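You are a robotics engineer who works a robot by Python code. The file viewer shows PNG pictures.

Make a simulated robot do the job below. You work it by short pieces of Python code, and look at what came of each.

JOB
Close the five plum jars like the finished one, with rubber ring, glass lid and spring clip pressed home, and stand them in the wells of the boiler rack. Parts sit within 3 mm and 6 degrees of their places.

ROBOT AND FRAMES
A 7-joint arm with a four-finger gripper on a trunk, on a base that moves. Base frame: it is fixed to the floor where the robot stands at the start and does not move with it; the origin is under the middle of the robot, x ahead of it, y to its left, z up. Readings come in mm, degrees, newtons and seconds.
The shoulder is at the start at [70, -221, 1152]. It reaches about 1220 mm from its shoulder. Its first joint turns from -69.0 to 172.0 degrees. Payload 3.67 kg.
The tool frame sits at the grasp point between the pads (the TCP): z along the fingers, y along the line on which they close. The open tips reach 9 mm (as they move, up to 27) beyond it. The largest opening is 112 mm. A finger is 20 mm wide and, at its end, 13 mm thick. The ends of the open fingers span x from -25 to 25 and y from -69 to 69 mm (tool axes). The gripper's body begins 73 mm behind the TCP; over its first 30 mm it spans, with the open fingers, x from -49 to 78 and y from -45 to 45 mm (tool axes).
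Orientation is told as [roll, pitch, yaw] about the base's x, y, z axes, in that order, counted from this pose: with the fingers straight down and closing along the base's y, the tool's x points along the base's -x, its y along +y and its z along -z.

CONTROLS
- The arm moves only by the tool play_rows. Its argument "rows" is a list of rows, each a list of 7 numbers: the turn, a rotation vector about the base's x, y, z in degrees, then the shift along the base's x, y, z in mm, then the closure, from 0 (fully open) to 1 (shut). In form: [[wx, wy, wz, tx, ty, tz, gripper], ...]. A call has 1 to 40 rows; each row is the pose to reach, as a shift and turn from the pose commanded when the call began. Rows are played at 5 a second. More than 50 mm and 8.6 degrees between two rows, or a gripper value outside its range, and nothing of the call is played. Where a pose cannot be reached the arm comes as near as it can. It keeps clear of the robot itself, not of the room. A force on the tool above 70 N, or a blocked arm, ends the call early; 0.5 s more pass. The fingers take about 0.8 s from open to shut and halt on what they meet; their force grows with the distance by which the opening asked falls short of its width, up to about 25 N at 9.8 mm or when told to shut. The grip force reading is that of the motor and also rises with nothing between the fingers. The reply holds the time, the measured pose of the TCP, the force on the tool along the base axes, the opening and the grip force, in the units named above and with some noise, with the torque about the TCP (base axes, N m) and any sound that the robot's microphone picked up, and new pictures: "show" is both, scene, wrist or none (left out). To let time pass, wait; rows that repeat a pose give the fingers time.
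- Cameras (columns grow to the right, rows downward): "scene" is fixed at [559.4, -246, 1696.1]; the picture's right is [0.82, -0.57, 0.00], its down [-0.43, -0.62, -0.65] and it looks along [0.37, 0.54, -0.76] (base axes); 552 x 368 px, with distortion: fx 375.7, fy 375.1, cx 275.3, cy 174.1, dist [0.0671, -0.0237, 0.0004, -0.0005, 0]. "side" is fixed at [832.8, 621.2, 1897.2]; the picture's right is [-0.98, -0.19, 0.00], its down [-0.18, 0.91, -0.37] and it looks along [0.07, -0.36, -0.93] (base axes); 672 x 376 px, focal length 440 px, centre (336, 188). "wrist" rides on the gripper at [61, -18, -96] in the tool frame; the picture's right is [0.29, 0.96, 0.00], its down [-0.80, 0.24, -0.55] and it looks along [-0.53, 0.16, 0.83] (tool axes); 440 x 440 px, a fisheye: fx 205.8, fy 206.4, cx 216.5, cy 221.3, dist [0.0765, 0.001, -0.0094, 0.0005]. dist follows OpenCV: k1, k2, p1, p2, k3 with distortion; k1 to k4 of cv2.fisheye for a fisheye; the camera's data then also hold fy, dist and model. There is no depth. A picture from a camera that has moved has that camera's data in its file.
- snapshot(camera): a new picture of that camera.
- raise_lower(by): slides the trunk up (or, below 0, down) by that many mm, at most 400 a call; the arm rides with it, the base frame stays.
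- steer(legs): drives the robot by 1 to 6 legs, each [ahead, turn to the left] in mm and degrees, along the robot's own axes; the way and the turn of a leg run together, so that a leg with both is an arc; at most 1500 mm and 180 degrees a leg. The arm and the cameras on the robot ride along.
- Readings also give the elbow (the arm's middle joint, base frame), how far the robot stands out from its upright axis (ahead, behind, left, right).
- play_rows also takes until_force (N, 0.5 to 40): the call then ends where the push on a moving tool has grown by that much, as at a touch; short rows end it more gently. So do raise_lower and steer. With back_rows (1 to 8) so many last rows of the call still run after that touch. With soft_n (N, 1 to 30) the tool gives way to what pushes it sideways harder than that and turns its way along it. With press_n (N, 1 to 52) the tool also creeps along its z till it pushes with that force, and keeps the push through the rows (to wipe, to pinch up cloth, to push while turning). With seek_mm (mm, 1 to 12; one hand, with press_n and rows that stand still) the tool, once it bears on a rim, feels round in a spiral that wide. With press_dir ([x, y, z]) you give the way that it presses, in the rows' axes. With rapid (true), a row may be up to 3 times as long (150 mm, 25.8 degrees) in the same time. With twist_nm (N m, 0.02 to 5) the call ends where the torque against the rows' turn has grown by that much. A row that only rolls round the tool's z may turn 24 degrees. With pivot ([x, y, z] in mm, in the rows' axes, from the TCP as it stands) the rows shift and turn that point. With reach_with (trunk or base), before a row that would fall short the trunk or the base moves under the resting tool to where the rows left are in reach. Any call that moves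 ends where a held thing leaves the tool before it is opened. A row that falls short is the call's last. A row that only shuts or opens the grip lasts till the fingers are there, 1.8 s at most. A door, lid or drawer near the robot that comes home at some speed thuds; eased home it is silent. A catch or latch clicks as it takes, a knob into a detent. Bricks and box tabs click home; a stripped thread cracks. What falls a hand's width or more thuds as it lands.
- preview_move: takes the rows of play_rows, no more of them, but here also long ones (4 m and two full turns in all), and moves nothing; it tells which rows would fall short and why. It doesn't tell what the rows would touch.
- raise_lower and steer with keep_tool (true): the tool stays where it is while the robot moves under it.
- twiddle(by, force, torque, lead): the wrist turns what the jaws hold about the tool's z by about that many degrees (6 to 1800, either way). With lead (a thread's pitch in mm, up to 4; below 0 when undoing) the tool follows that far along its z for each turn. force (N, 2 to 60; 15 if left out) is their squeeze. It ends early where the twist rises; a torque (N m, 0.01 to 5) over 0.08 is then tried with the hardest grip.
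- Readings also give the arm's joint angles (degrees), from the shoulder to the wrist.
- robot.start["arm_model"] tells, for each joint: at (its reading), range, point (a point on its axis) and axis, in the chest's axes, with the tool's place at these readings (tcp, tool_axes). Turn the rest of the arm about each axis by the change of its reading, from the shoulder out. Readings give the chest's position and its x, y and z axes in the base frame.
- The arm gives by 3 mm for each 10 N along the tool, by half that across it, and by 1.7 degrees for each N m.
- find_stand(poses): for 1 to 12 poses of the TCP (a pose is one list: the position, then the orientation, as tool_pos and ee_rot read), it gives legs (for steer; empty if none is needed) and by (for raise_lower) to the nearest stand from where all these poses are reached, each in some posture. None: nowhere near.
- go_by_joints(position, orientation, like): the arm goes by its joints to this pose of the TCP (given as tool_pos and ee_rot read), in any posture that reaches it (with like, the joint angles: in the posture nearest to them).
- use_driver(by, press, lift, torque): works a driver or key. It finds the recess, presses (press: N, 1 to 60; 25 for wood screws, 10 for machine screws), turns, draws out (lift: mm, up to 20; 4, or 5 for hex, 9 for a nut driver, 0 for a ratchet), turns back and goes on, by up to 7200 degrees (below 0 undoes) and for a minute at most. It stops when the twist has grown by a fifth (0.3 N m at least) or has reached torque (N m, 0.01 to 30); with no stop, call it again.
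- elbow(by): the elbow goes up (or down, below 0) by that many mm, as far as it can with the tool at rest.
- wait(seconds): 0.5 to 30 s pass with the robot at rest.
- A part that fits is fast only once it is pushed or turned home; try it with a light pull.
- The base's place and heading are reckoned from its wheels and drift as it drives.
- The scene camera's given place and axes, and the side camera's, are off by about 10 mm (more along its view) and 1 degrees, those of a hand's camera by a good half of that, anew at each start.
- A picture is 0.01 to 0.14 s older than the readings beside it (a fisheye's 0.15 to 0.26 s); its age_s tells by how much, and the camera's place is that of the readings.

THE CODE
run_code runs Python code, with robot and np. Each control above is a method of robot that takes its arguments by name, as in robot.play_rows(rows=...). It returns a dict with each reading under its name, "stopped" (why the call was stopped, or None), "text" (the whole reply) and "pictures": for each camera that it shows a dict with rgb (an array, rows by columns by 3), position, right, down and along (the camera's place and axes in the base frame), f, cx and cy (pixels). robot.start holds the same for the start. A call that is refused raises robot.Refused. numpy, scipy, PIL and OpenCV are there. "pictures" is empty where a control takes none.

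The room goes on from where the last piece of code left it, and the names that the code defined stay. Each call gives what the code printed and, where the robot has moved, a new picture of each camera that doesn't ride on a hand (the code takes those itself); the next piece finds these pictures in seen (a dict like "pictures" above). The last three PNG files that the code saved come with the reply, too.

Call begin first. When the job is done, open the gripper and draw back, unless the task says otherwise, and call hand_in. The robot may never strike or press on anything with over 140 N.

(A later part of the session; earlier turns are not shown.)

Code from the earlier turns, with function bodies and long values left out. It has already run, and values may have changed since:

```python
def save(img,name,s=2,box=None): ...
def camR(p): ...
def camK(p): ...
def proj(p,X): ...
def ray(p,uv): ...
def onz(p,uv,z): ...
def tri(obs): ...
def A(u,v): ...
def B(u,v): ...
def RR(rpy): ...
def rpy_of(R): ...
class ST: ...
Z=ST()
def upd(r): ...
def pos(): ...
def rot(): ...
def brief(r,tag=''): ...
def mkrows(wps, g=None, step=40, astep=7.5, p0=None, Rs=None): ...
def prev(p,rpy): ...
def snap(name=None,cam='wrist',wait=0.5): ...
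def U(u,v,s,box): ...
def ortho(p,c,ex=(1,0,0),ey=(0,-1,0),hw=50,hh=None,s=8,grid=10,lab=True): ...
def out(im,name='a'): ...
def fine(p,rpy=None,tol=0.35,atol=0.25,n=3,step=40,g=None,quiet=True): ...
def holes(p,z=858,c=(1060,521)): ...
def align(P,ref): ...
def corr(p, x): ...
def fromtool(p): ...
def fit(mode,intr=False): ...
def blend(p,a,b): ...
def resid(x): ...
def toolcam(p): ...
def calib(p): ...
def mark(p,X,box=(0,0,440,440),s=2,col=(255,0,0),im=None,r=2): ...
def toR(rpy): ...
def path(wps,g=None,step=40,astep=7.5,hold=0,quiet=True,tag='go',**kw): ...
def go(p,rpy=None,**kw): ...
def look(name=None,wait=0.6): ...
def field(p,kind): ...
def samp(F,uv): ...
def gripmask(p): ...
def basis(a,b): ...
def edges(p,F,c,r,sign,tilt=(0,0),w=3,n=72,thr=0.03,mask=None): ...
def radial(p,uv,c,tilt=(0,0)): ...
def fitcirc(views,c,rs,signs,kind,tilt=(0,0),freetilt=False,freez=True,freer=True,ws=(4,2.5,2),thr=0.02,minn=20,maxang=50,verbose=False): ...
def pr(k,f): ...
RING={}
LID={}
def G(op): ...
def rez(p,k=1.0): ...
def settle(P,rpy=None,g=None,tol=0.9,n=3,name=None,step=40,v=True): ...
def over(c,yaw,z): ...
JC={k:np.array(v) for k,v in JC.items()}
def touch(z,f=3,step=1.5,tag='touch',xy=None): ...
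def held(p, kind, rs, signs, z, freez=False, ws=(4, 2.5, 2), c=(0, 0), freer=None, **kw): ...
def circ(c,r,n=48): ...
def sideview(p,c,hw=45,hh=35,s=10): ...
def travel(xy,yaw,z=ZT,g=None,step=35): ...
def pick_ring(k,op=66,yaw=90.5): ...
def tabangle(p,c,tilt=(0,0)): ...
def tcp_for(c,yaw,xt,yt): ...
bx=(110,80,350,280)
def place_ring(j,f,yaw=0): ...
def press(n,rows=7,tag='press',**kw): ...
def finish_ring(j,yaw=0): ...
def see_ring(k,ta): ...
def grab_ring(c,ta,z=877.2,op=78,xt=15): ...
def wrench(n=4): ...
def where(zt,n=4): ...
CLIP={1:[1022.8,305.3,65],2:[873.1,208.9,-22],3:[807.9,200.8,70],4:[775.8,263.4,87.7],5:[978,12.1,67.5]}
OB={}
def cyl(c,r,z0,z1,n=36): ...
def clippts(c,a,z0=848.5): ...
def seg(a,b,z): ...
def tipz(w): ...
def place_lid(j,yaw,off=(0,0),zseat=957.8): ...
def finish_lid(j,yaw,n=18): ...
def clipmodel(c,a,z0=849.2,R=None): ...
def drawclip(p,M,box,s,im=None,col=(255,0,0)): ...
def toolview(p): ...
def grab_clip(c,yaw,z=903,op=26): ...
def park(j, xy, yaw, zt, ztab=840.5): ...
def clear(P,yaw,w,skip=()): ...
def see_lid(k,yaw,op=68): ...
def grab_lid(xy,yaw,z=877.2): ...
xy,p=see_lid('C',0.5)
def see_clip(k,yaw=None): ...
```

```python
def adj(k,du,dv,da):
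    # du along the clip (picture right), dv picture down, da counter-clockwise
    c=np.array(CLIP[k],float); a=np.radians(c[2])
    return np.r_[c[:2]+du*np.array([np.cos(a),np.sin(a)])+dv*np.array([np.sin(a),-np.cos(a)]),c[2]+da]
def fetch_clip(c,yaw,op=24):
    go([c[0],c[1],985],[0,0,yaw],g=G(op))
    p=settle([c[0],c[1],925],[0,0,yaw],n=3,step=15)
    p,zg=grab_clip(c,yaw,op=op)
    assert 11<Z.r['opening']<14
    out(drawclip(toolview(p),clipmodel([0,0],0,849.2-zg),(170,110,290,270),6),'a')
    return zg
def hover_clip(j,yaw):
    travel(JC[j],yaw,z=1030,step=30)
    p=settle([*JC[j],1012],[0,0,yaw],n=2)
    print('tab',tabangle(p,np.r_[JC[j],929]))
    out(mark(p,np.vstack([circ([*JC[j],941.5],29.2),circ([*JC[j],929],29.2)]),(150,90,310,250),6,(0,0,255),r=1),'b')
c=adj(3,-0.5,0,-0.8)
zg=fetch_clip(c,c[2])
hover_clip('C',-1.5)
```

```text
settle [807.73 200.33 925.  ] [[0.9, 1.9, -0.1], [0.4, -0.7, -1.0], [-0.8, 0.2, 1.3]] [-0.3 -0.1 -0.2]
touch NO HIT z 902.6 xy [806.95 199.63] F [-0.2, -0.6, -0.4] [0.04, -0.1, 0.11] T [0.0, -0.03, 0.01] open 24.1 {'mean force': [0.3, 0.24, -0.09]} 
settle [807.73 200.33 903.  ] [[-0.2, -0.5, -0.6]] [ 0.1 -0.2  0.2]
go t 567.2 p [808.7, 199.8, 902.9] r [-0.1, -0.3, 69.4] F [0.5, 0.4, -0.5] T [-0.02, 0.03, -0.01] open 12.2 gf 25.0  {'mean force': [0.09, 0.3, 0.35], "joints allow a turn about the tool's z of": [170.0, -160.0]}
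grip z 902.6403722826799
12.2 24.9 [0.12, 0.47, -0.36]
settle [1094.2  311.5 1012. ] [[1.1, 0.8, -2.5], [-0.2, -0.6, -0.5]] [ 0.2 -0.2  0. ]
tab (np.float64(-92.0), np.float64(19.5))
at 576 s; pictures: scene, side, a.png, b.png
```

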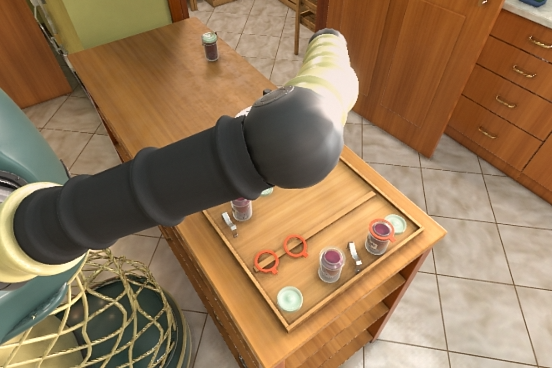

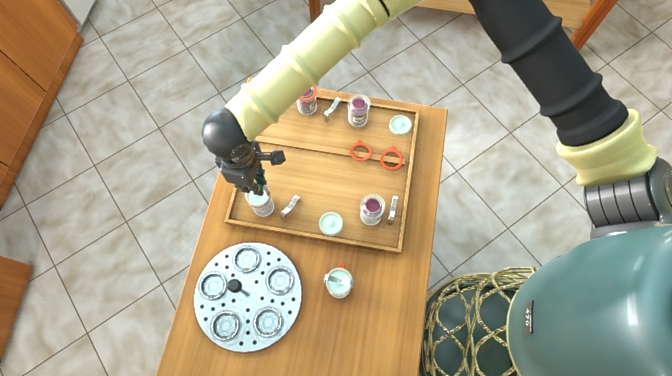

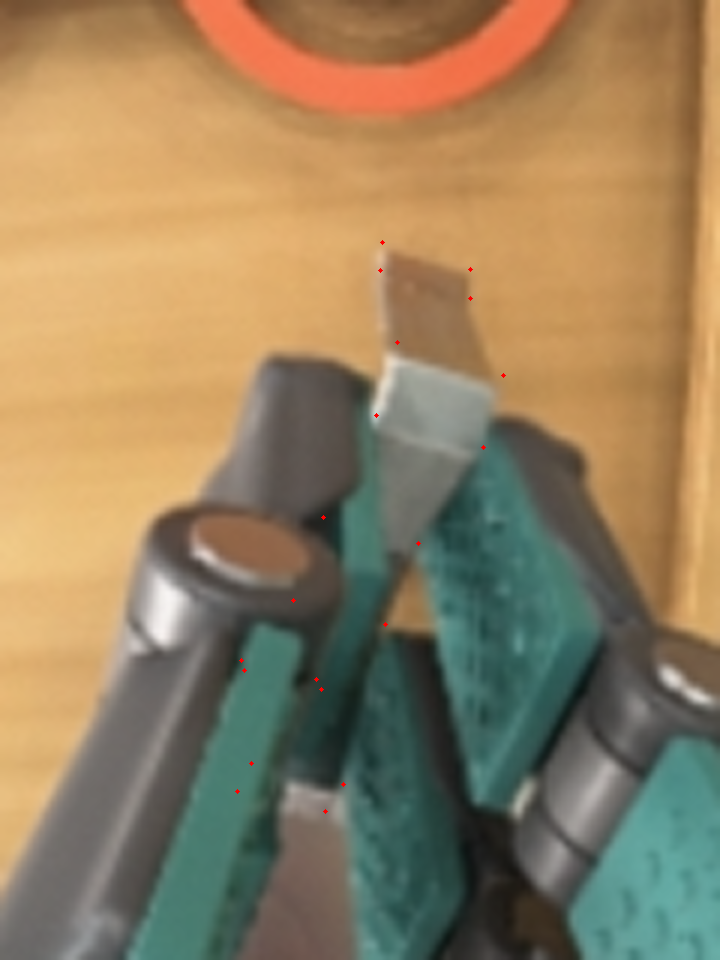

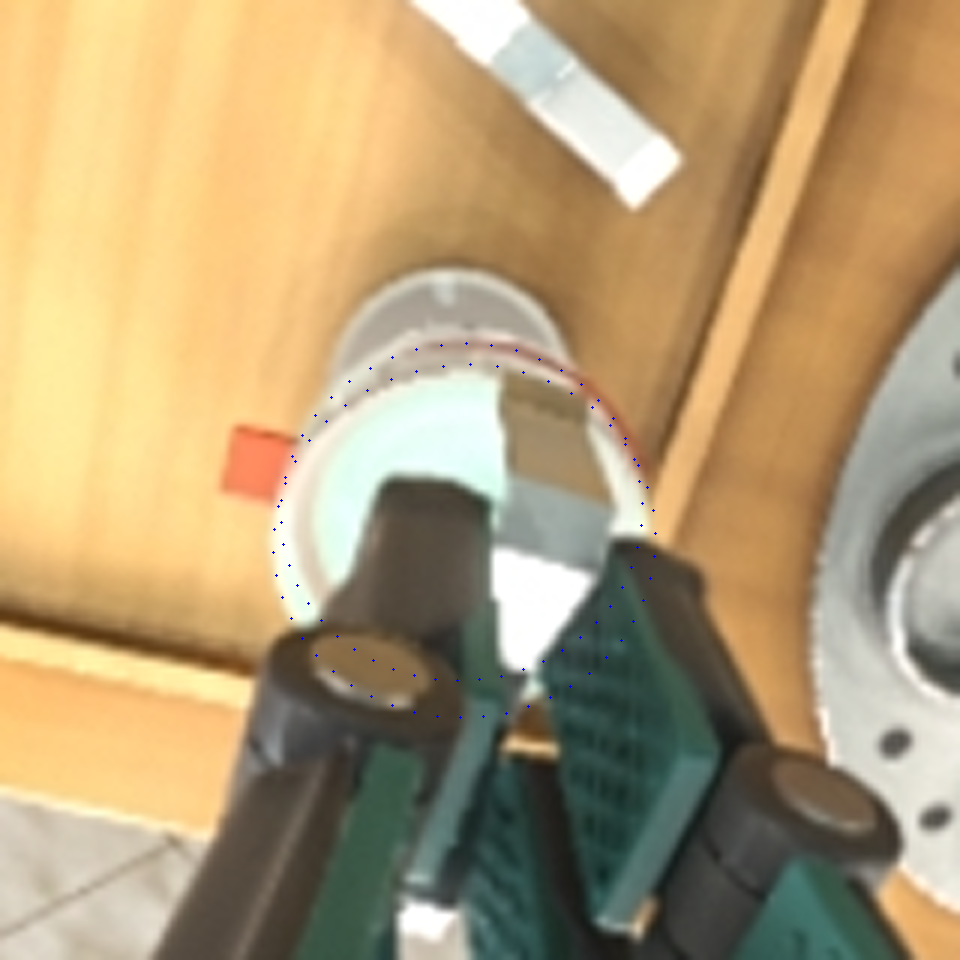

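```python
def snap_clip(j,yaw,off):
    xy=JC[j]+np.array(off)
    p=settle([*xy,1001],[0,0,yaw],step=5,tol=0.8,n=4)
    p=touch(965,5,step=1)
    save(p,'a',5,(150,110,310,270))
    return p
def prove_clip():
    r=press(14,rows=6); z0=pos()[2]
    go([*Z.cp[:2],z0+3],step=2,hold=2); p=look(); rez(p)
    go([*Z.cp[:2],z0+6],step=1.5,hold=2,quiet=False); F,T=wrench(2); print('hanging',F,T)
    assert F[2]<-2.4
    return z0
p=snap_clip('C',-2,[-1.0,-0.3])
if p['hit'] and p['z']<972: z0=prove_clip()
```

```text
settle [1093.2  311.2 1001. ] [[-0.7, 0.1, 3.0], [-0.0, 0.5, -1.4], [1.3, 0.9, -0.1], [-0.2, -1.3, 0.3]] [-0.1  0.  -0.1]
touch hit z 969.4 xy [1093.11  311.37] F [0.2, 1.0, 0.4] [0.68, 0.71, 0.84] T [-0.03, -0.05, 0.03] open 12.2 {'heard': 'snap'} stopped in row 36: the force on the tool changed by as much 
press t 591.0 p [1093.4, 311.8, 969.5] r [-0.3, -0.1, -2.0] F [0.3, -0.7, 13.4] T [-0.07, -0.01, 0.01] open 12.2 gf 24.5  {'mean force': [-0.11, -0.12, 11.46], "joints allow a turn about the tool's z of": [180.0, -220.0]}
go t 594.4 p [1093.2, 311.6, 973.2] r [-0.2, 0.0, -2.0] F [0.3, 0.8, -3.1] T [-0.03, -0.02, 0.0] open 12.2 gf 25.0  {'mean force': [0.3, -0.38, -3.17], "joints allow a turn about the tool's z of": [180.0, -220.0]}
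hanging [-0.27  0.15 -3.19] [0.02 0.01 0.01]
at 595 s; pictures: scene, side, a.png
```

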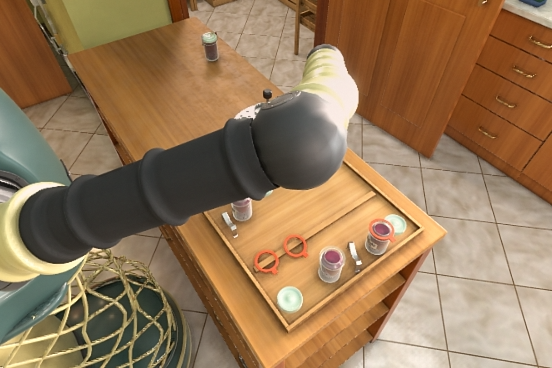

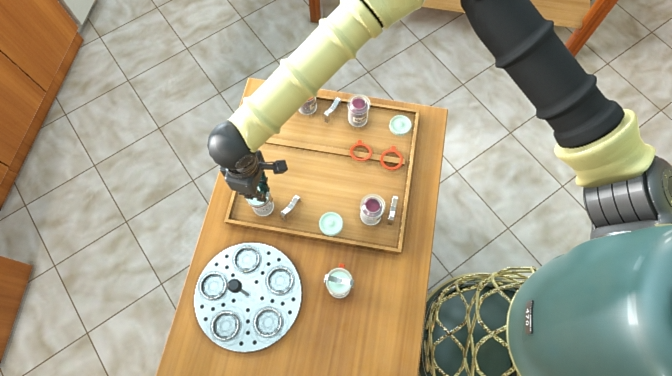

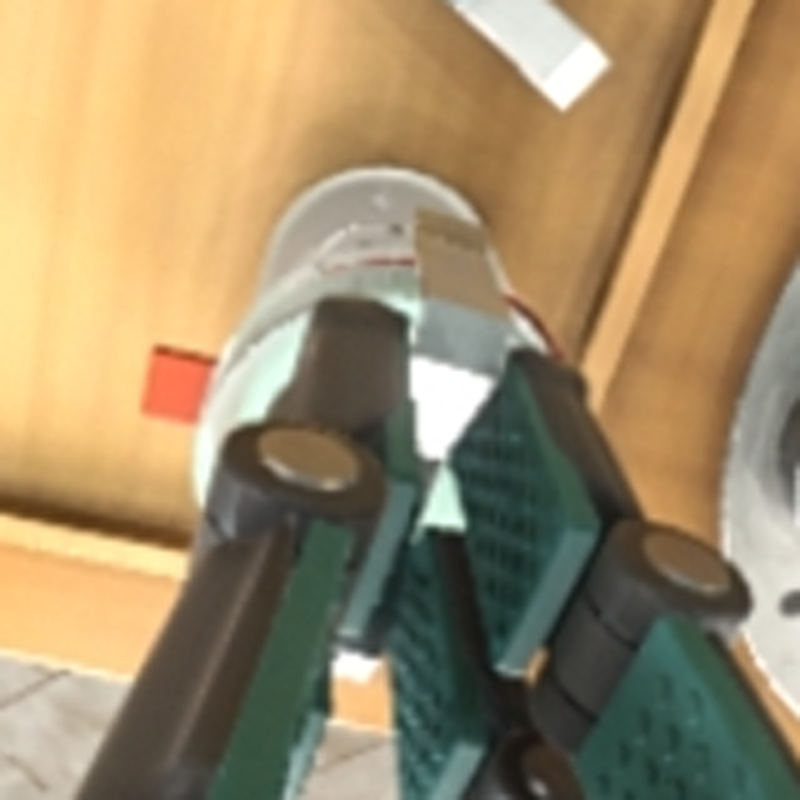

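```python
p=park('C',[1118,205],-2,969.4,ztab=849.2)
OB.pop('clip3'); OB['jarC']=np.vstack([cyl([1118,205],26.5,849,918),cyl([1118,205],35,918,954)])
c=RING[1]['c']
for xt in (15,-15): print(xt,clear(np.r_[tcp_for(c,0,xt,5.5),877.5],0,78,['ring1']))
c,ta=see_ring(1,-90)
```

```text
touch hit z 969.5 xy [1117.15  203.42] F [-1.3, 0.9, -1.4] [-0.25, 0.08, -1.57] T [0.01, 0.02, 0.02] open 12.2 {} stopped in row 12: the force on the tool changed by as much 
15 (19.6, 'lidA')
-15 (5.7, 'rim')
settle [813.5  119.29 925.  ] [[0.7, -1.0, 1.8]] [-0.5 -0.1  0. ]
ring {'c': array([797.79, 123.7 , 859.81]), 'tilt': array([0., 0.]), 'r': array([21.27, 29.62]), 'nv': 1, 'n': 140, 'res': 0.24}
-89.75 20.0
at 613 s; pictures: scene, side
```

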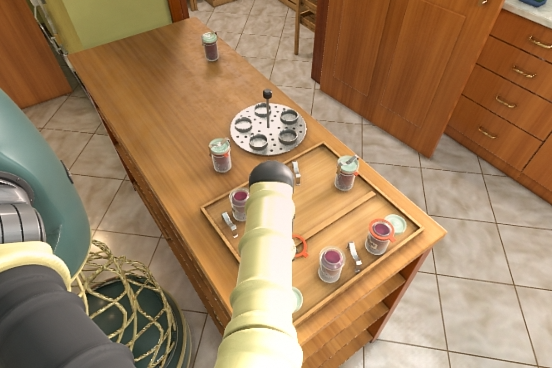

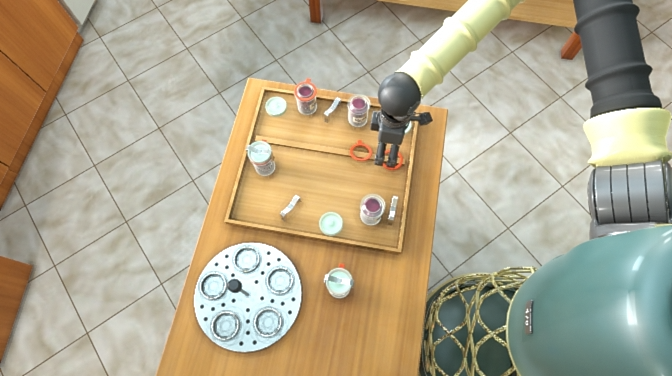

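```python
p,f=grab_ring(c,ta,z=878.0)
def zheld(f): # ring depth in the hand from its apparent size
    return 18-(f['r'].sum()/(22.06+29.42)-1)*122.5
zr=zheld(f); print('ring depth',zr)
f,t=held(p,'red',[22,29.4],[1,-1],zr,c=f['c'][:2]); pr('held',f)
p=place_ring('E',f)
```

```text
settle [813.17 118.81 895.  ] [[1.1, 0.2, -2.7], [-0.5, 0.1, -0.7]] [ 0.1 -0.3  0.2]
touch NO HIT z 878.4 xy [812.31 119.11] F [-0.7, -0.3, -0.7] [-0.07, -0.35, -0.1] T [-0.02, -0.01, -0.01] open 78.4 {'mean force': [0.13, -0.08, -0.42]} 
settle [813.17 118.81 878.  ] [[-0.5, 1.1, 0.4], [-2.2, -0.8, 0.3]] [-0.2  0.  -0.3]
rel {'c': array([-13.21,   6.05, -18.  ]), 'tilt': array([0., 0.]), 'r': array([21.43, 29.79]), 'nv': 1, 'n': 137, 'res': 0.2}
go t 622.5 p [811.2, 117.7, 878.5] r [-0.1, 0.0, 0.0] F [-0.3, -0.7, 0.5] T [0.01, -0.02, 0.01] open 69.3 gf 9.5  {'mean force': [-0.23, 0.13, 0.12], "joints allow a turn about the tool's z of": [110.0, -220.0]}
held {'c': array([-13.39,   5.29, -18.  ]), 'tilt': array([0., 0.]), 'r': array([21.92, 29.36]), 'nv': 1, 'n': 131, 'res': 0.19}
open 69.3 9.4
held tilt {'c': array([-13.41,   5.46, -18.  ]), 'tilt': array([-1.65, -0.22]), 'r': array([22.01, 29.45]), 'nv': 1, 'n': 131, 'res': 0.19}
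ring depth 18.471747920460455
held {'c': array([-13.18,   5.42, -18.47]), 'tilt': array([0., 0.]), 'r': array([22.01, 29.47]), 'nv': 1, 'n': 131, 'res': 0.19}
settle [838.78 276.18 958.  ] [[0.4, -0.6, -1.6], [-0.4, 0.6, 0.9], [1.0, 0.8, 0.6], [-1.1, -0.7, -0.5]] [ 0.  -0.2 -0. ]
disc {'c': array([825.31, 282.  , 928.  ]), 'tilt': array([0., 0.]), 'r': array([15.74]), 'nv': 1, 'n': 72, 'res': 0.33}
touch hit z 952.3 xy [837.26 275.24] F [0.2, 0.2, -0.9] [-0.05, -0.09, 0.01] T [0.02, 0.01, 0.02] open 69.3 {} stopped in row 9: the force on the tool changed by as much a
disc {'c': array([825.99, 281.9 , 928.  ]), 'tilt': array([0., 0.]), 'r': array([15.86]), 'nv': 1, 'n': 72, 'res': 0.33}
ring {'c': array([824.32, 280.53, 934.34]), 'tilt': array([0., 0.]), 'r': array([22.27, 29.4 ]), 'nv': 1, 'n': 130, 'res': 0.17}
at 637 s; pictures: scene, side, a.png
```

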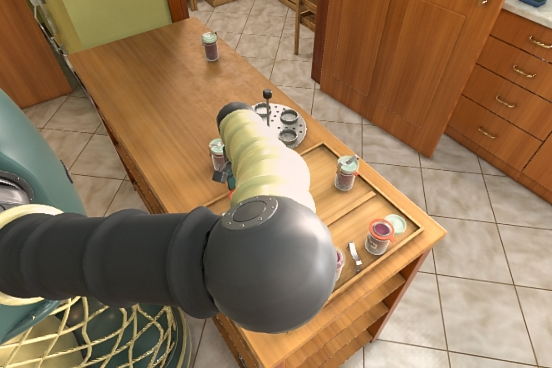

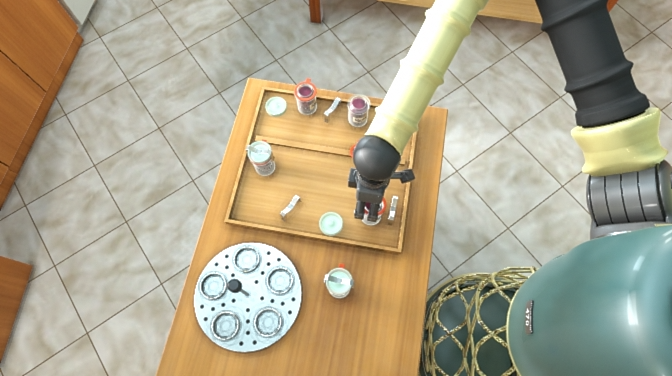

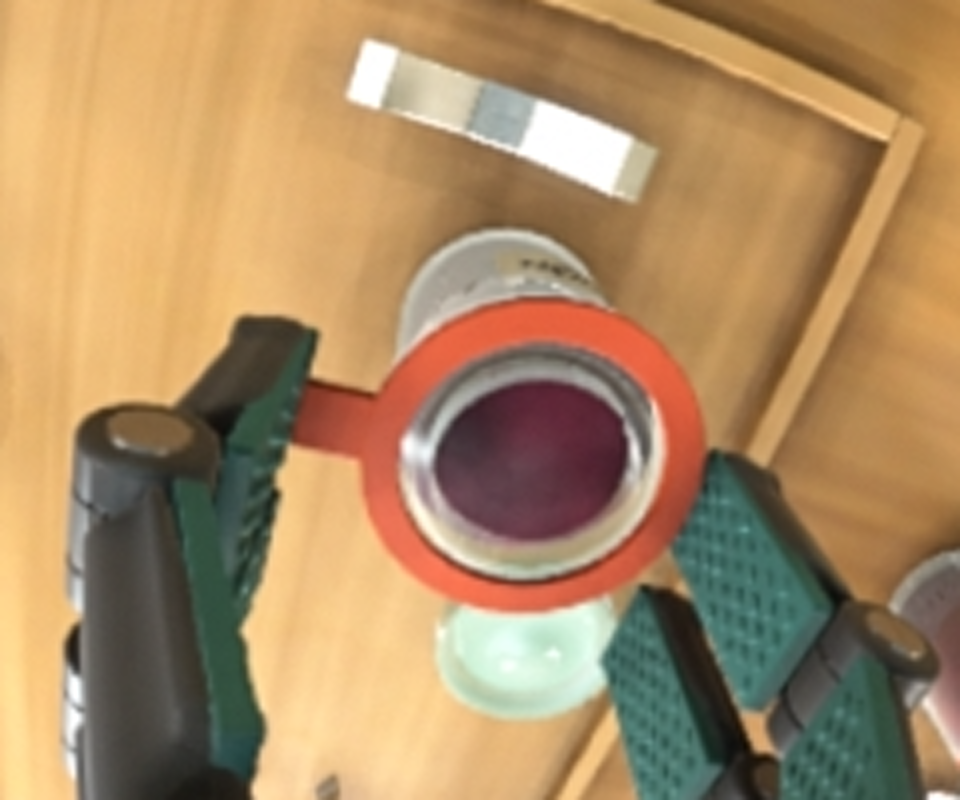

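```python
def retry_ring(j,p,zr,n=3):
    for i in range(n):
        g=fitcirc([p],[*JC[j],p['z']-zr],[22,29.4],[1,-1],'red',freez=False,ws=(2.5,2)); e=JC[j]-g['c'][:2]; print('ring',g['c'],'err',e)
        if p['z']-zr<930.3: return p,True
        xy=Z.cp[:2]+e*0.85+[0,0.3]
        go(Z.cp+[0,0,3],hold=1); go([*xy,Z.cp[2]],hold=1)
        p=touch(941,3,step=1)
    return p,p['z']-zr<930.3
p,ok=retry_ring('E',p,zr); save(p,'a',4,bx)
if ok: out(finish_ring('E'),'b')
```

```text
ring [824.53 280.66 933.87] err [1.07 0.94]
touch hit z 949.7 xy [839.73 276.25] F [0.0, 1.5, 1.9] [0.04, -0.02, 1.56] T [0.1, 0.06, -0.03] open 69.3 {} stopped in row 7: the force on the tool changed by as much a
ring [827.   281.76 931.25] err [-1.4  -0.16]
touch hit z 950.2 xy [837.22 276.42] F [1.2, -0.5, 0.7] [1.0, 0.21, 0.97] T [0.0, -0.01, 0.01] open 69.3 {} stopped in row 5: the force on the tool changed by as much a
ring [824.52 281.84 931.73] err [ 1.08 -0.24]
touch hit z 949.4 xy [839.42 277.21] F [0.8, 0.1, 2.0] [0.45, 0.04, 2.02] T [0.09, 0.01, 0.0] open 69.3 {} stopped in row 7: the force on the tool changed by as much a
at 647 s; pictures: scene, side, a.png
```

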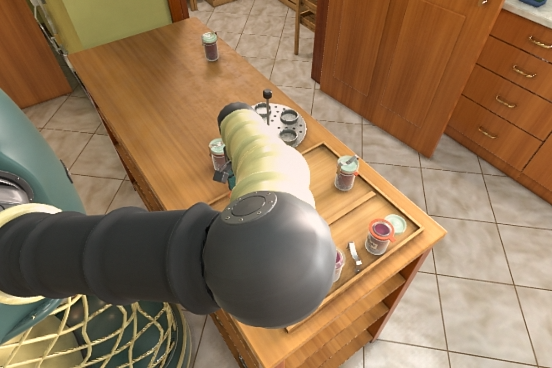

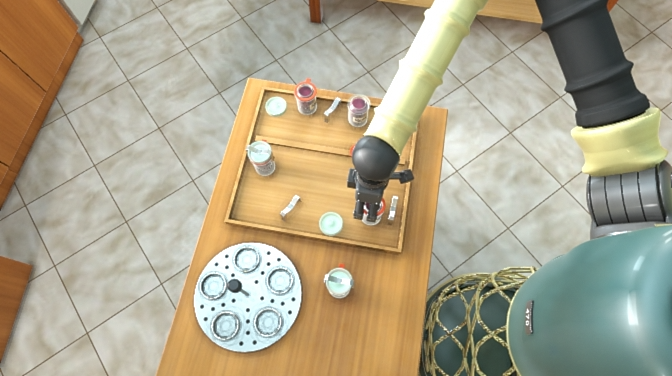

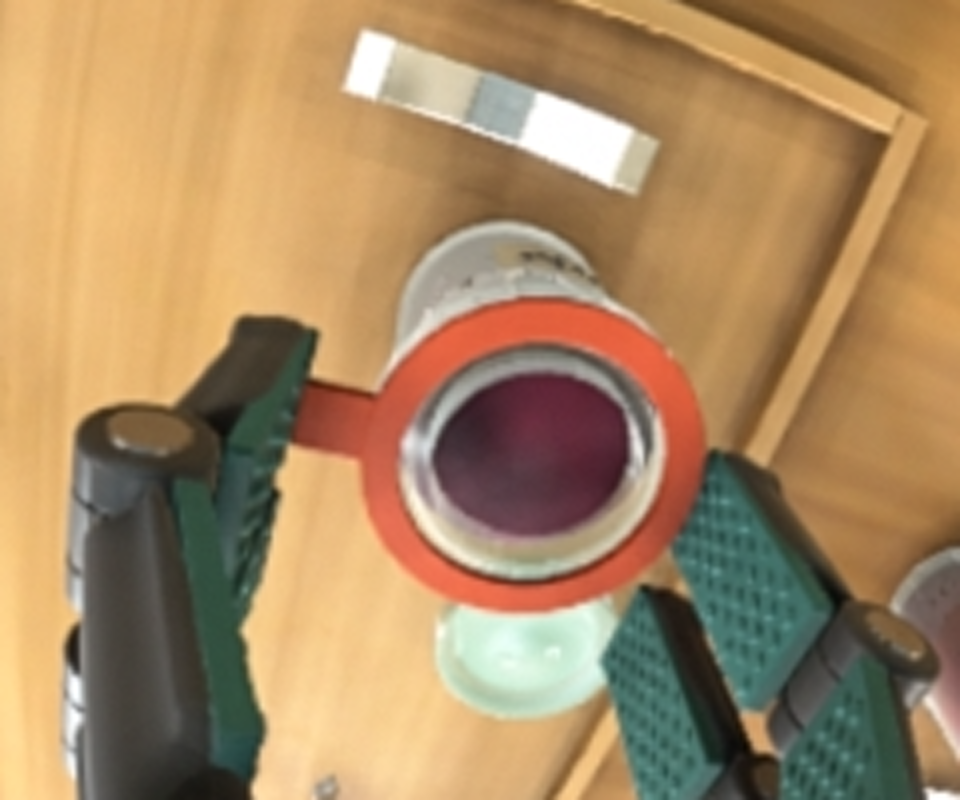

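```python
out(finish_ring('E'),'b')
```

```text
ring on E {'c': array([825.54, 283.56, 929.  ]), 'tilt': array([0., 0.]), 'r': array([22.24, 29.16]), 'nv': 1, 'n': 140, 'res': 0.26}
tab (np.float64(-90.25), np.float64(20.0))
settle [825.6 281.6 964. ] [[-0.6, -0.5, 0.1]] [-0.1  0.2 -0. ]
touch hit z 956.1 xy [825.41 280.26] F [-0.2, 0.1, 1.3] [0.0, 0.12, 0.7] T [0.02, -0.02, -0.02] open 47.1 {} stopped in row 11: the force on the tool changed by as much 
press t 657.5 p [825.5, 280.2, 955.7] r [0.0, 0.1, 0.0] F [-1.3, -0.2, 12.8] T [0.09, -0.02, 0.0] open 47.6 gf 0.4  {'mean force': [-1.32, -0.64, 10.38], "joints allow a turn about the tool's z of": [200.0, -240.0]}
rez (array([-0.34, -0.27, -2.  ]), array([-0.05,  0.19,  0.02]))
at 660 s; pictures: scene, side, b.png
```

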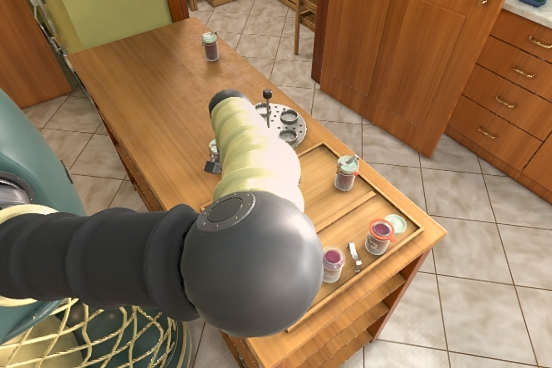

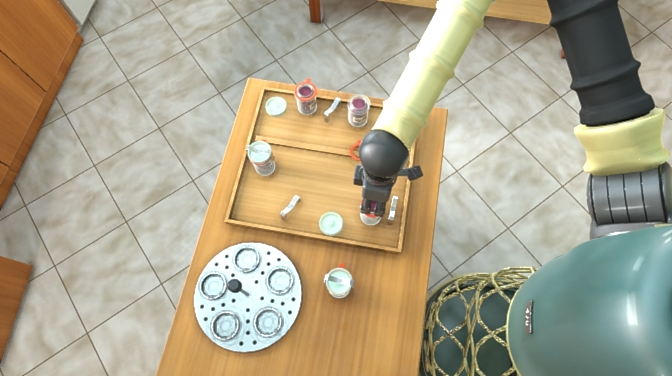

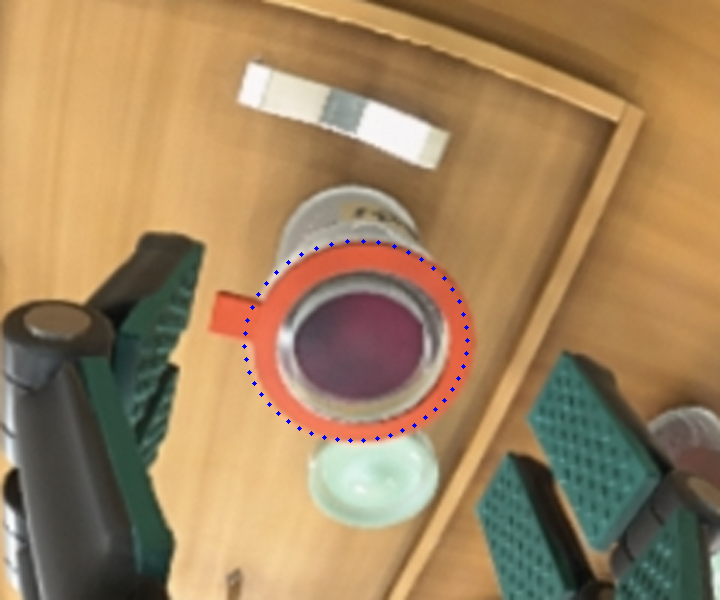

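```python
RC={}
def topcheck(j,yaw=0):
    res=[]
    for dz in (990,975):
        go(over(JC[j],yaw,dz),[0,0,yaw],g=G(60),hold=1); p=look()
        d=fitcirc([p],[*JC[j],928],[16.8],[-1],'red',freez=False,ws=(2.5,2))
        g=fitcirc([p],[*JC[j],929],[22.2,29.2],[1,-1],'red',freez=False,ws=(2.5,2))
        res.append(np.r_[d['c'][:2],g['c'][:2]]); print(j,'jar',d['c'][:2],d['res'],'ring',g['c'][:2],g['res'])
    m=np.mean(res,0); JC[j]=m[:2]; RC[j]=m[2:]-m[:2]; print('ring offset',RC[j]); rez(p)
    return ortho(p,[*JC[j],929],hw=45,s=6)
im=topcheck('E'); OB.pop('ring1')
print([(y,*clear(np.r_[LID['E']['c'][:2],877],y,68,['lidE'])) for y in (-95,-90,-85,85,90,95)])
c=LID['E']['c']; go(over(c,0,985),[0,0,0],hold=1); p=look()
out(np.hstack([im,ortho(p,[c[0],c[1],857],hw=45,s=6)]))
```

```text
E jar [825.61 282.79] 0.06 ring [824.82 283.78] 0.15
E jar [825.97 281.95] 0.05 ring [825.27 282.89] 0.13
ring offset [-0.75  0.97]
[(-95, 3.7, 'rim'), (-90, 7.8, 'rim'), (-85, 5.1, 'rim'), (85, 3.7, 'rim'), (90, 7.8, 'rim'), (95, 5.1, 'rim')]
at 664 s; pictures: scene, side, a.png
```

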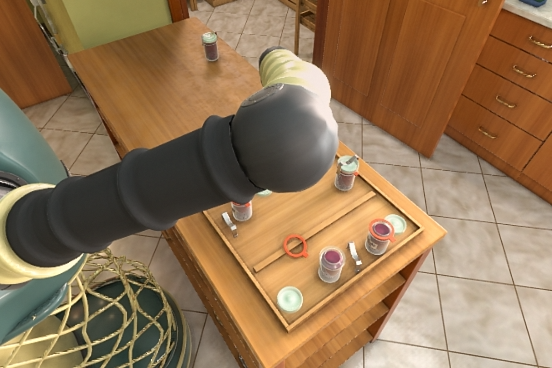

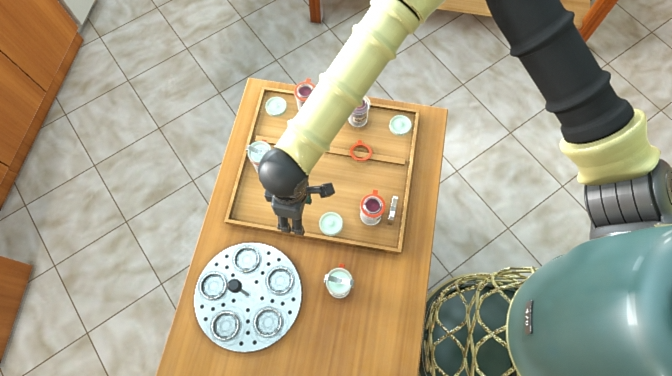

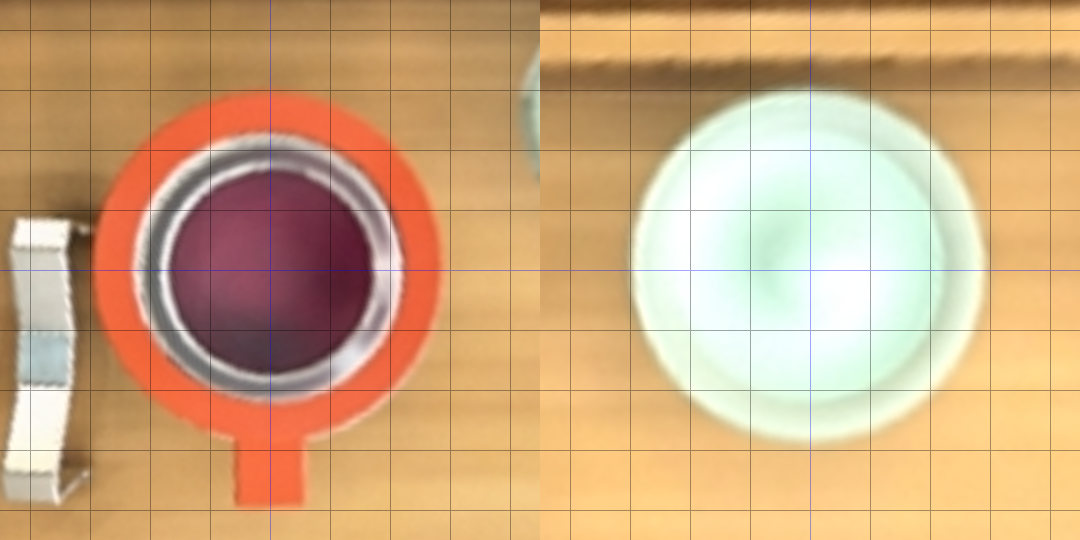

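```python
LID['E']['c'][:2]=[918.9,323.5]
xy,p=see_lid('E',90.7)
zg,f=grab_lid(xy,90.7)
JC['E']=JC['E']+0.2*RC['E']
p=place_lid('E',70,zseat=957.8+zg-877.2)
go(Z.cp+[0,0,-2],hold=2); where(27)
```

```text
settle [918.9 323.5 905. ] [[-2.6, -0.4, 1.4], [1.4, -2.0, -0.4]] [-0.1 -0.2  0.1]
lid {'c': array([919.5 , 322.97, 856.5 ]), 'tilt': array([0., 0.]), 'r': array([30.68]), 'nv': 1, 'n': 72, 'res': 0.49}
settle [919.2  323.24 893.  ] [[-1.2, 1.5, -1.8], [-0.6, 0.5, 1.1]] [ 0.3  0.  -0.3]
touch NO HIT z 877.1 xy [921.44 322.55] F [-0.2, 0.1, -0.1] [0.35, 0.01, -0.08] T [-0.02, -0.04, 0.03] open 68.4 {'mean force': [0.11, 0.21, -0.09]} 
settle [919.2  323.24 877.2 ] [[2.8, -1.5, -1.1], [-1.0, 1.4, 0.7]] [-0.2 -0.1  0.1]
go t 682.1 p [918.7, 324.6, 877.9] r [0.0, 0.2, 90.8] F [-0.2, -0.4, 0.3] T [0.0, 0.02, -0.01] open 56.8 gf 14.7  {'mean force': [-0.3, -0.16, 1.03], "joints allow a turn about the tool's z of": [190.0, -150.0]}
grip z 878.363563844566
56.8 14.6 [-0.08, 0.3, -0.63]
held {'c': array([ -1.14,  -0.29, -21.16]), 'tilt': array([0., 0.]), 'r': array([31.1]), 'nv': 1, 'n': 44, 'res': 0.35}
settle [825.64 282.56 966.96] [[1.0, 2.4, 0.4], [1.3, -0.9, 0.0], [-1.1, -0.7, -0.7], [0.0, -0.1, -0.8]] [0.  0.1 0.2]
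touch hit z 960.2 xy [826.86 284.01] F [0.2, -1.4, 2.2] [0.12, -0.94, 0.98] T [-0.02, 0.0, 0.01] open 56.8 {} stopped in row 11: the force on the tool changed by as much 
F [-0.42  0.68  3.24] T [-40.  -5.  10.] contact rel TCP 5.0 -18.0 pos [827.1, 284.0, 960.0]
at 699 s; pictures: scene, side, b.png, a.png
```

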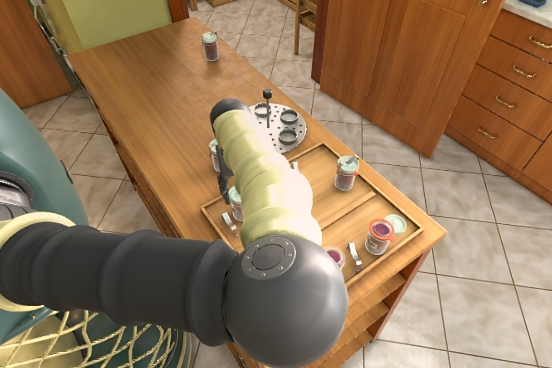

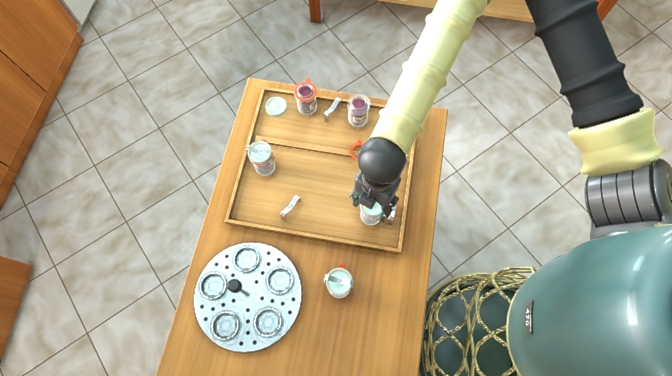

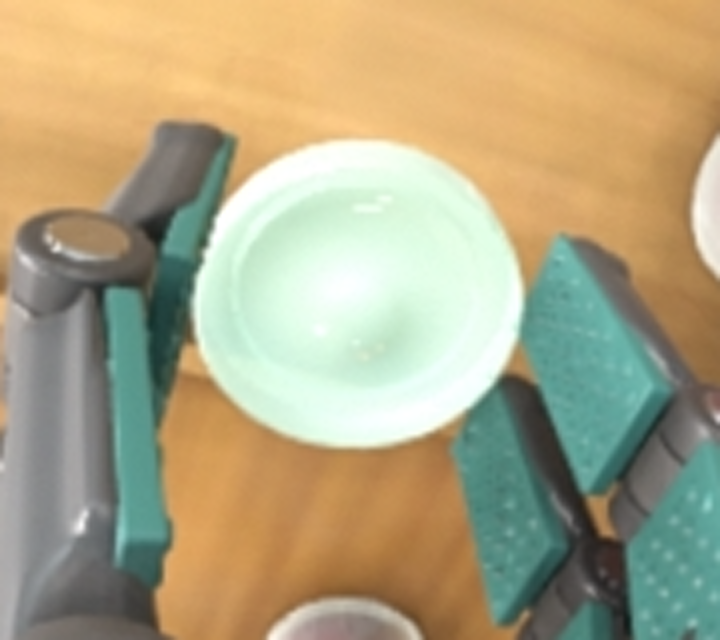

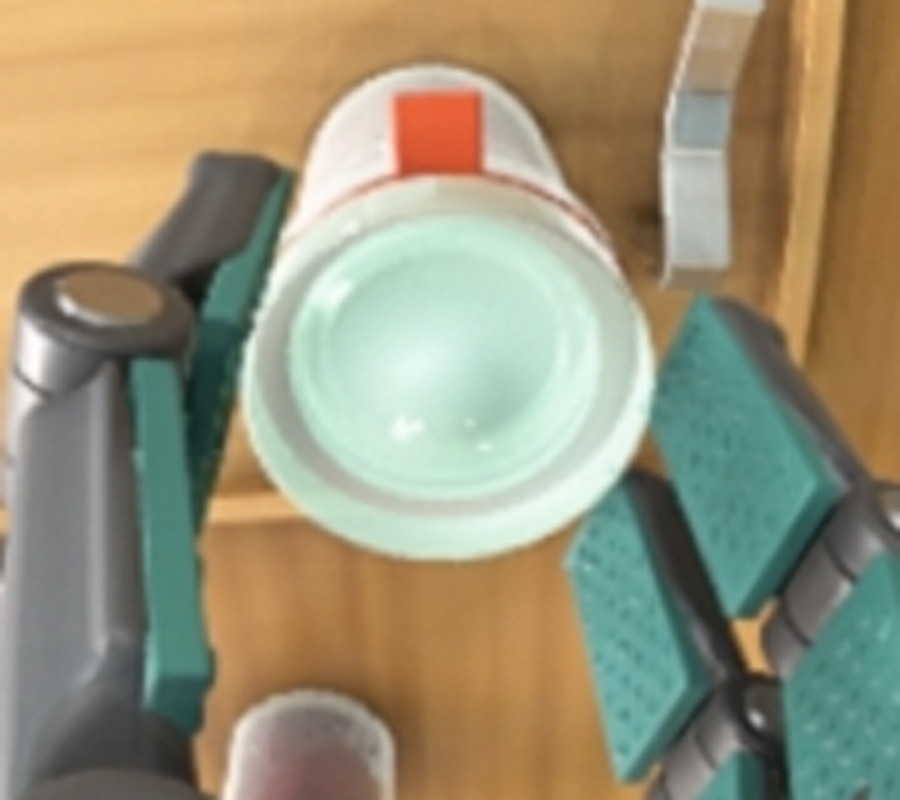

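```python
out(finish_lid('E',70),'a')
OB.pop('lidE'); OB['jarE']=np.vstack([cyl(JC['E'],26.5,849,918),cyl(JC['E'],30,918,943)])
def lidcheck(j,yaw=0):
    res=[]
    for dz in (1000,985):
        go(over(JC[j],yaw,dz),[0,0,yaw],g=G(60),hold=1); p=look()
        g=fitcirc([p],[*JC[j],940],[29.3],[-1],'mint',freez=False,ws=(3,2),thr=0.01); pr('lid',g); res.append(g['c'][:2])
    rez(p); return np.mean(res,0),ortho(p,[*JC[j],940],hw=45,s=6)
lc,im=lidcheck('E',65); out(im,'c')
out(see_clip(1),'b')
```

```text
settle [825.64 282.56 976.  ] [[0.8, -0.2, 0.4]] [-0.  -0.1 -0.3]
touch hit z 967.1 xy [827.61 281.94] F [-0.2, 0.8, 1.3] [-0.25, 0.16, 1.02] T [0.0, 0.04, -0.07] open 42.2 {} stopped in row 12: the force on the tool changed by as much 
lid top 940.9806492538982
press t 709.0 p [827.1, 282.2, 966.1] r [-0.1, 0.1, 69.8] F [0.6, -2.5, 19.0] T [-0.04, 0.16, 0.01] open 43.3 gf 1.6  {'mean force': [0.95, -1.81, 16.23], "joints allow a turn about the tool's z of": [270.0, -170.0]}
rez (array([ 1.4 ,  0.75, -0.29]), array([-0.02,  0.01, -0.12]))
lid {'c': array([825.23, 282.56, 940.  ]), 'tilt': array([0., 0.]), 'r': array([29.28]), 'nv': 1, 'n': 72, 'res': 0.07}
lid {'c': array([824.99, 282.76, 940.  ]), 'tilt': array([0., 0.]), 'r': array([29.4]), 'nv': 1, 'n': 72, 'res': 0.07}
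clearance (27.0, 'rim')
settle [1025.81  379.48  985.  ] [[-0.2, -0.6, 1.2]] [ 0.2 -0.  -0.2]
[1022.29  304.31 1090.47]
at 718 s; pictures: scene, side, a.png, c.png, b.png
```

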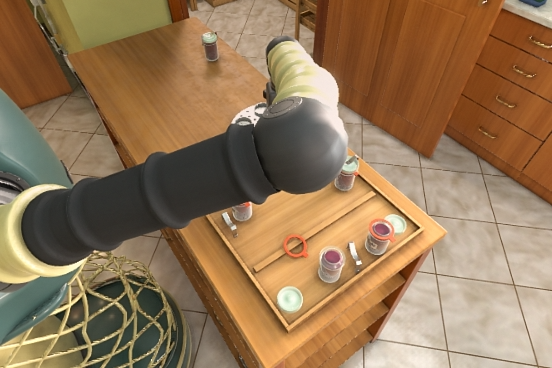

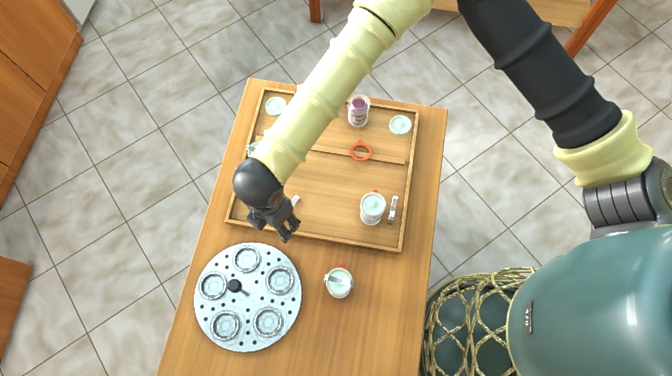

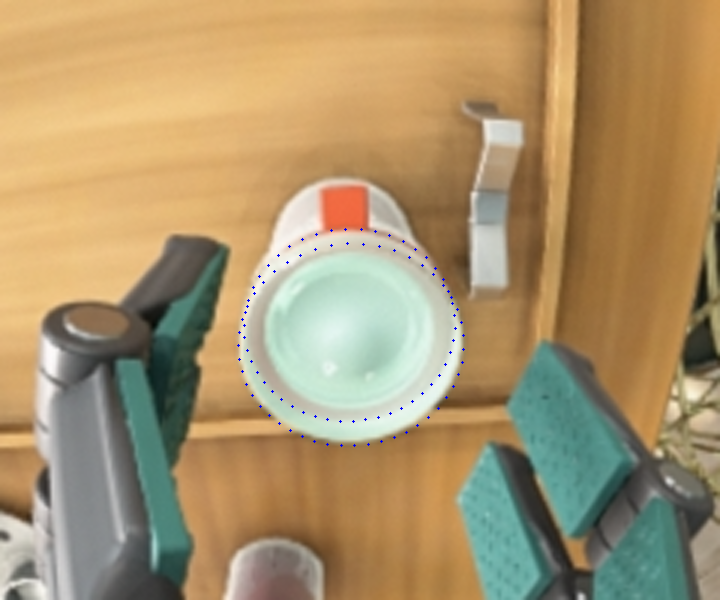

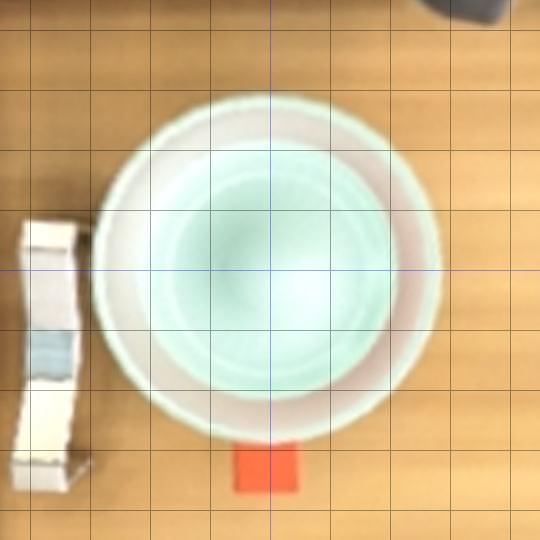

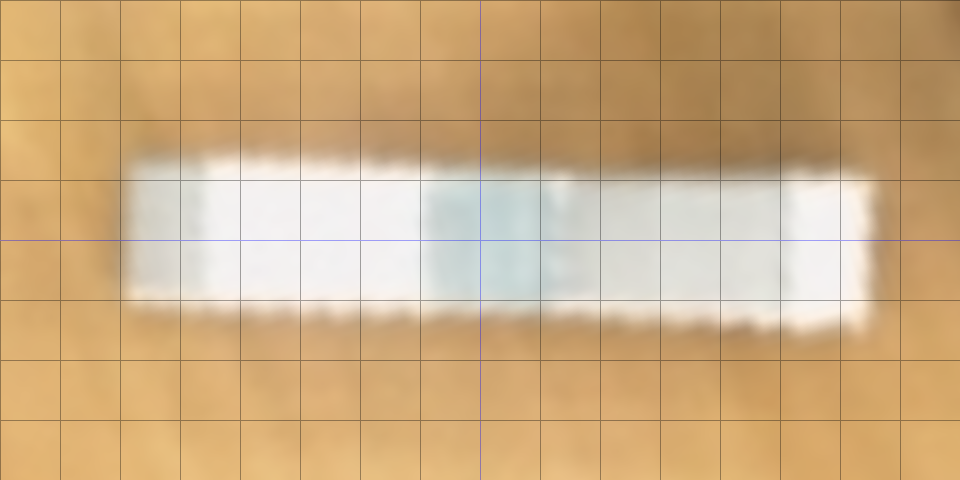

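```python
JC['E']=(JC['E']+lc)/2
c=adj(1,1.3,0.1,-1.7)
zg=fetch_clip(c,c[2])
hover_clip('E',0)
```

```text
settle [1023.44  306.44  925.  ] [[-1.6, 0.5, 1.5], [-0.1, 1.1, 0.0], [-0.7, -1.6, -1.7]] [-0.2  0.2  0.1]
touch NO HIT z 903.5 xy [1026.02  307.71] F [0.7, 0.1, -0.1] [-0.03, 0.18, -0.06] T [-0.04, 0.01, 0.0] open 24.6 {'mean force': [0.46, -0.09, -0.08]} 
settle [1023.44  306.44  903.  ] [[2.5, 0.6, -0.2], [-0.6, 0.3, 0.8], [0.3, -0.1, -1.0]] [ 0.2 -0.   0.1]
go t 732.2 p [1023.8, 306.0, 903.2] r [0.2, 0.3, 63.4] F [1.1, 0.2, 0.6] T [0.0, -0.04, -0.01] open 12.2 gf 24.6  {'mean force': [0.11, 0.33, 0.38], "joints allow a turn about the tool's z of": [250.0, -170.0]}
grip z 902.7415770237144
12.2 24.8 [0.22, -0.08, -0.29]
settle [ 825.38  282.61 1012.  ] [[-0.1, 0.9, 0.7], [-0.4, 0.6, -0.3]] [-0.1  0.1  0. ]
tab (np.float64(-89.0), np.float64(20.5))
at 741 s; pictures: scene, side, a.png, b.png
```

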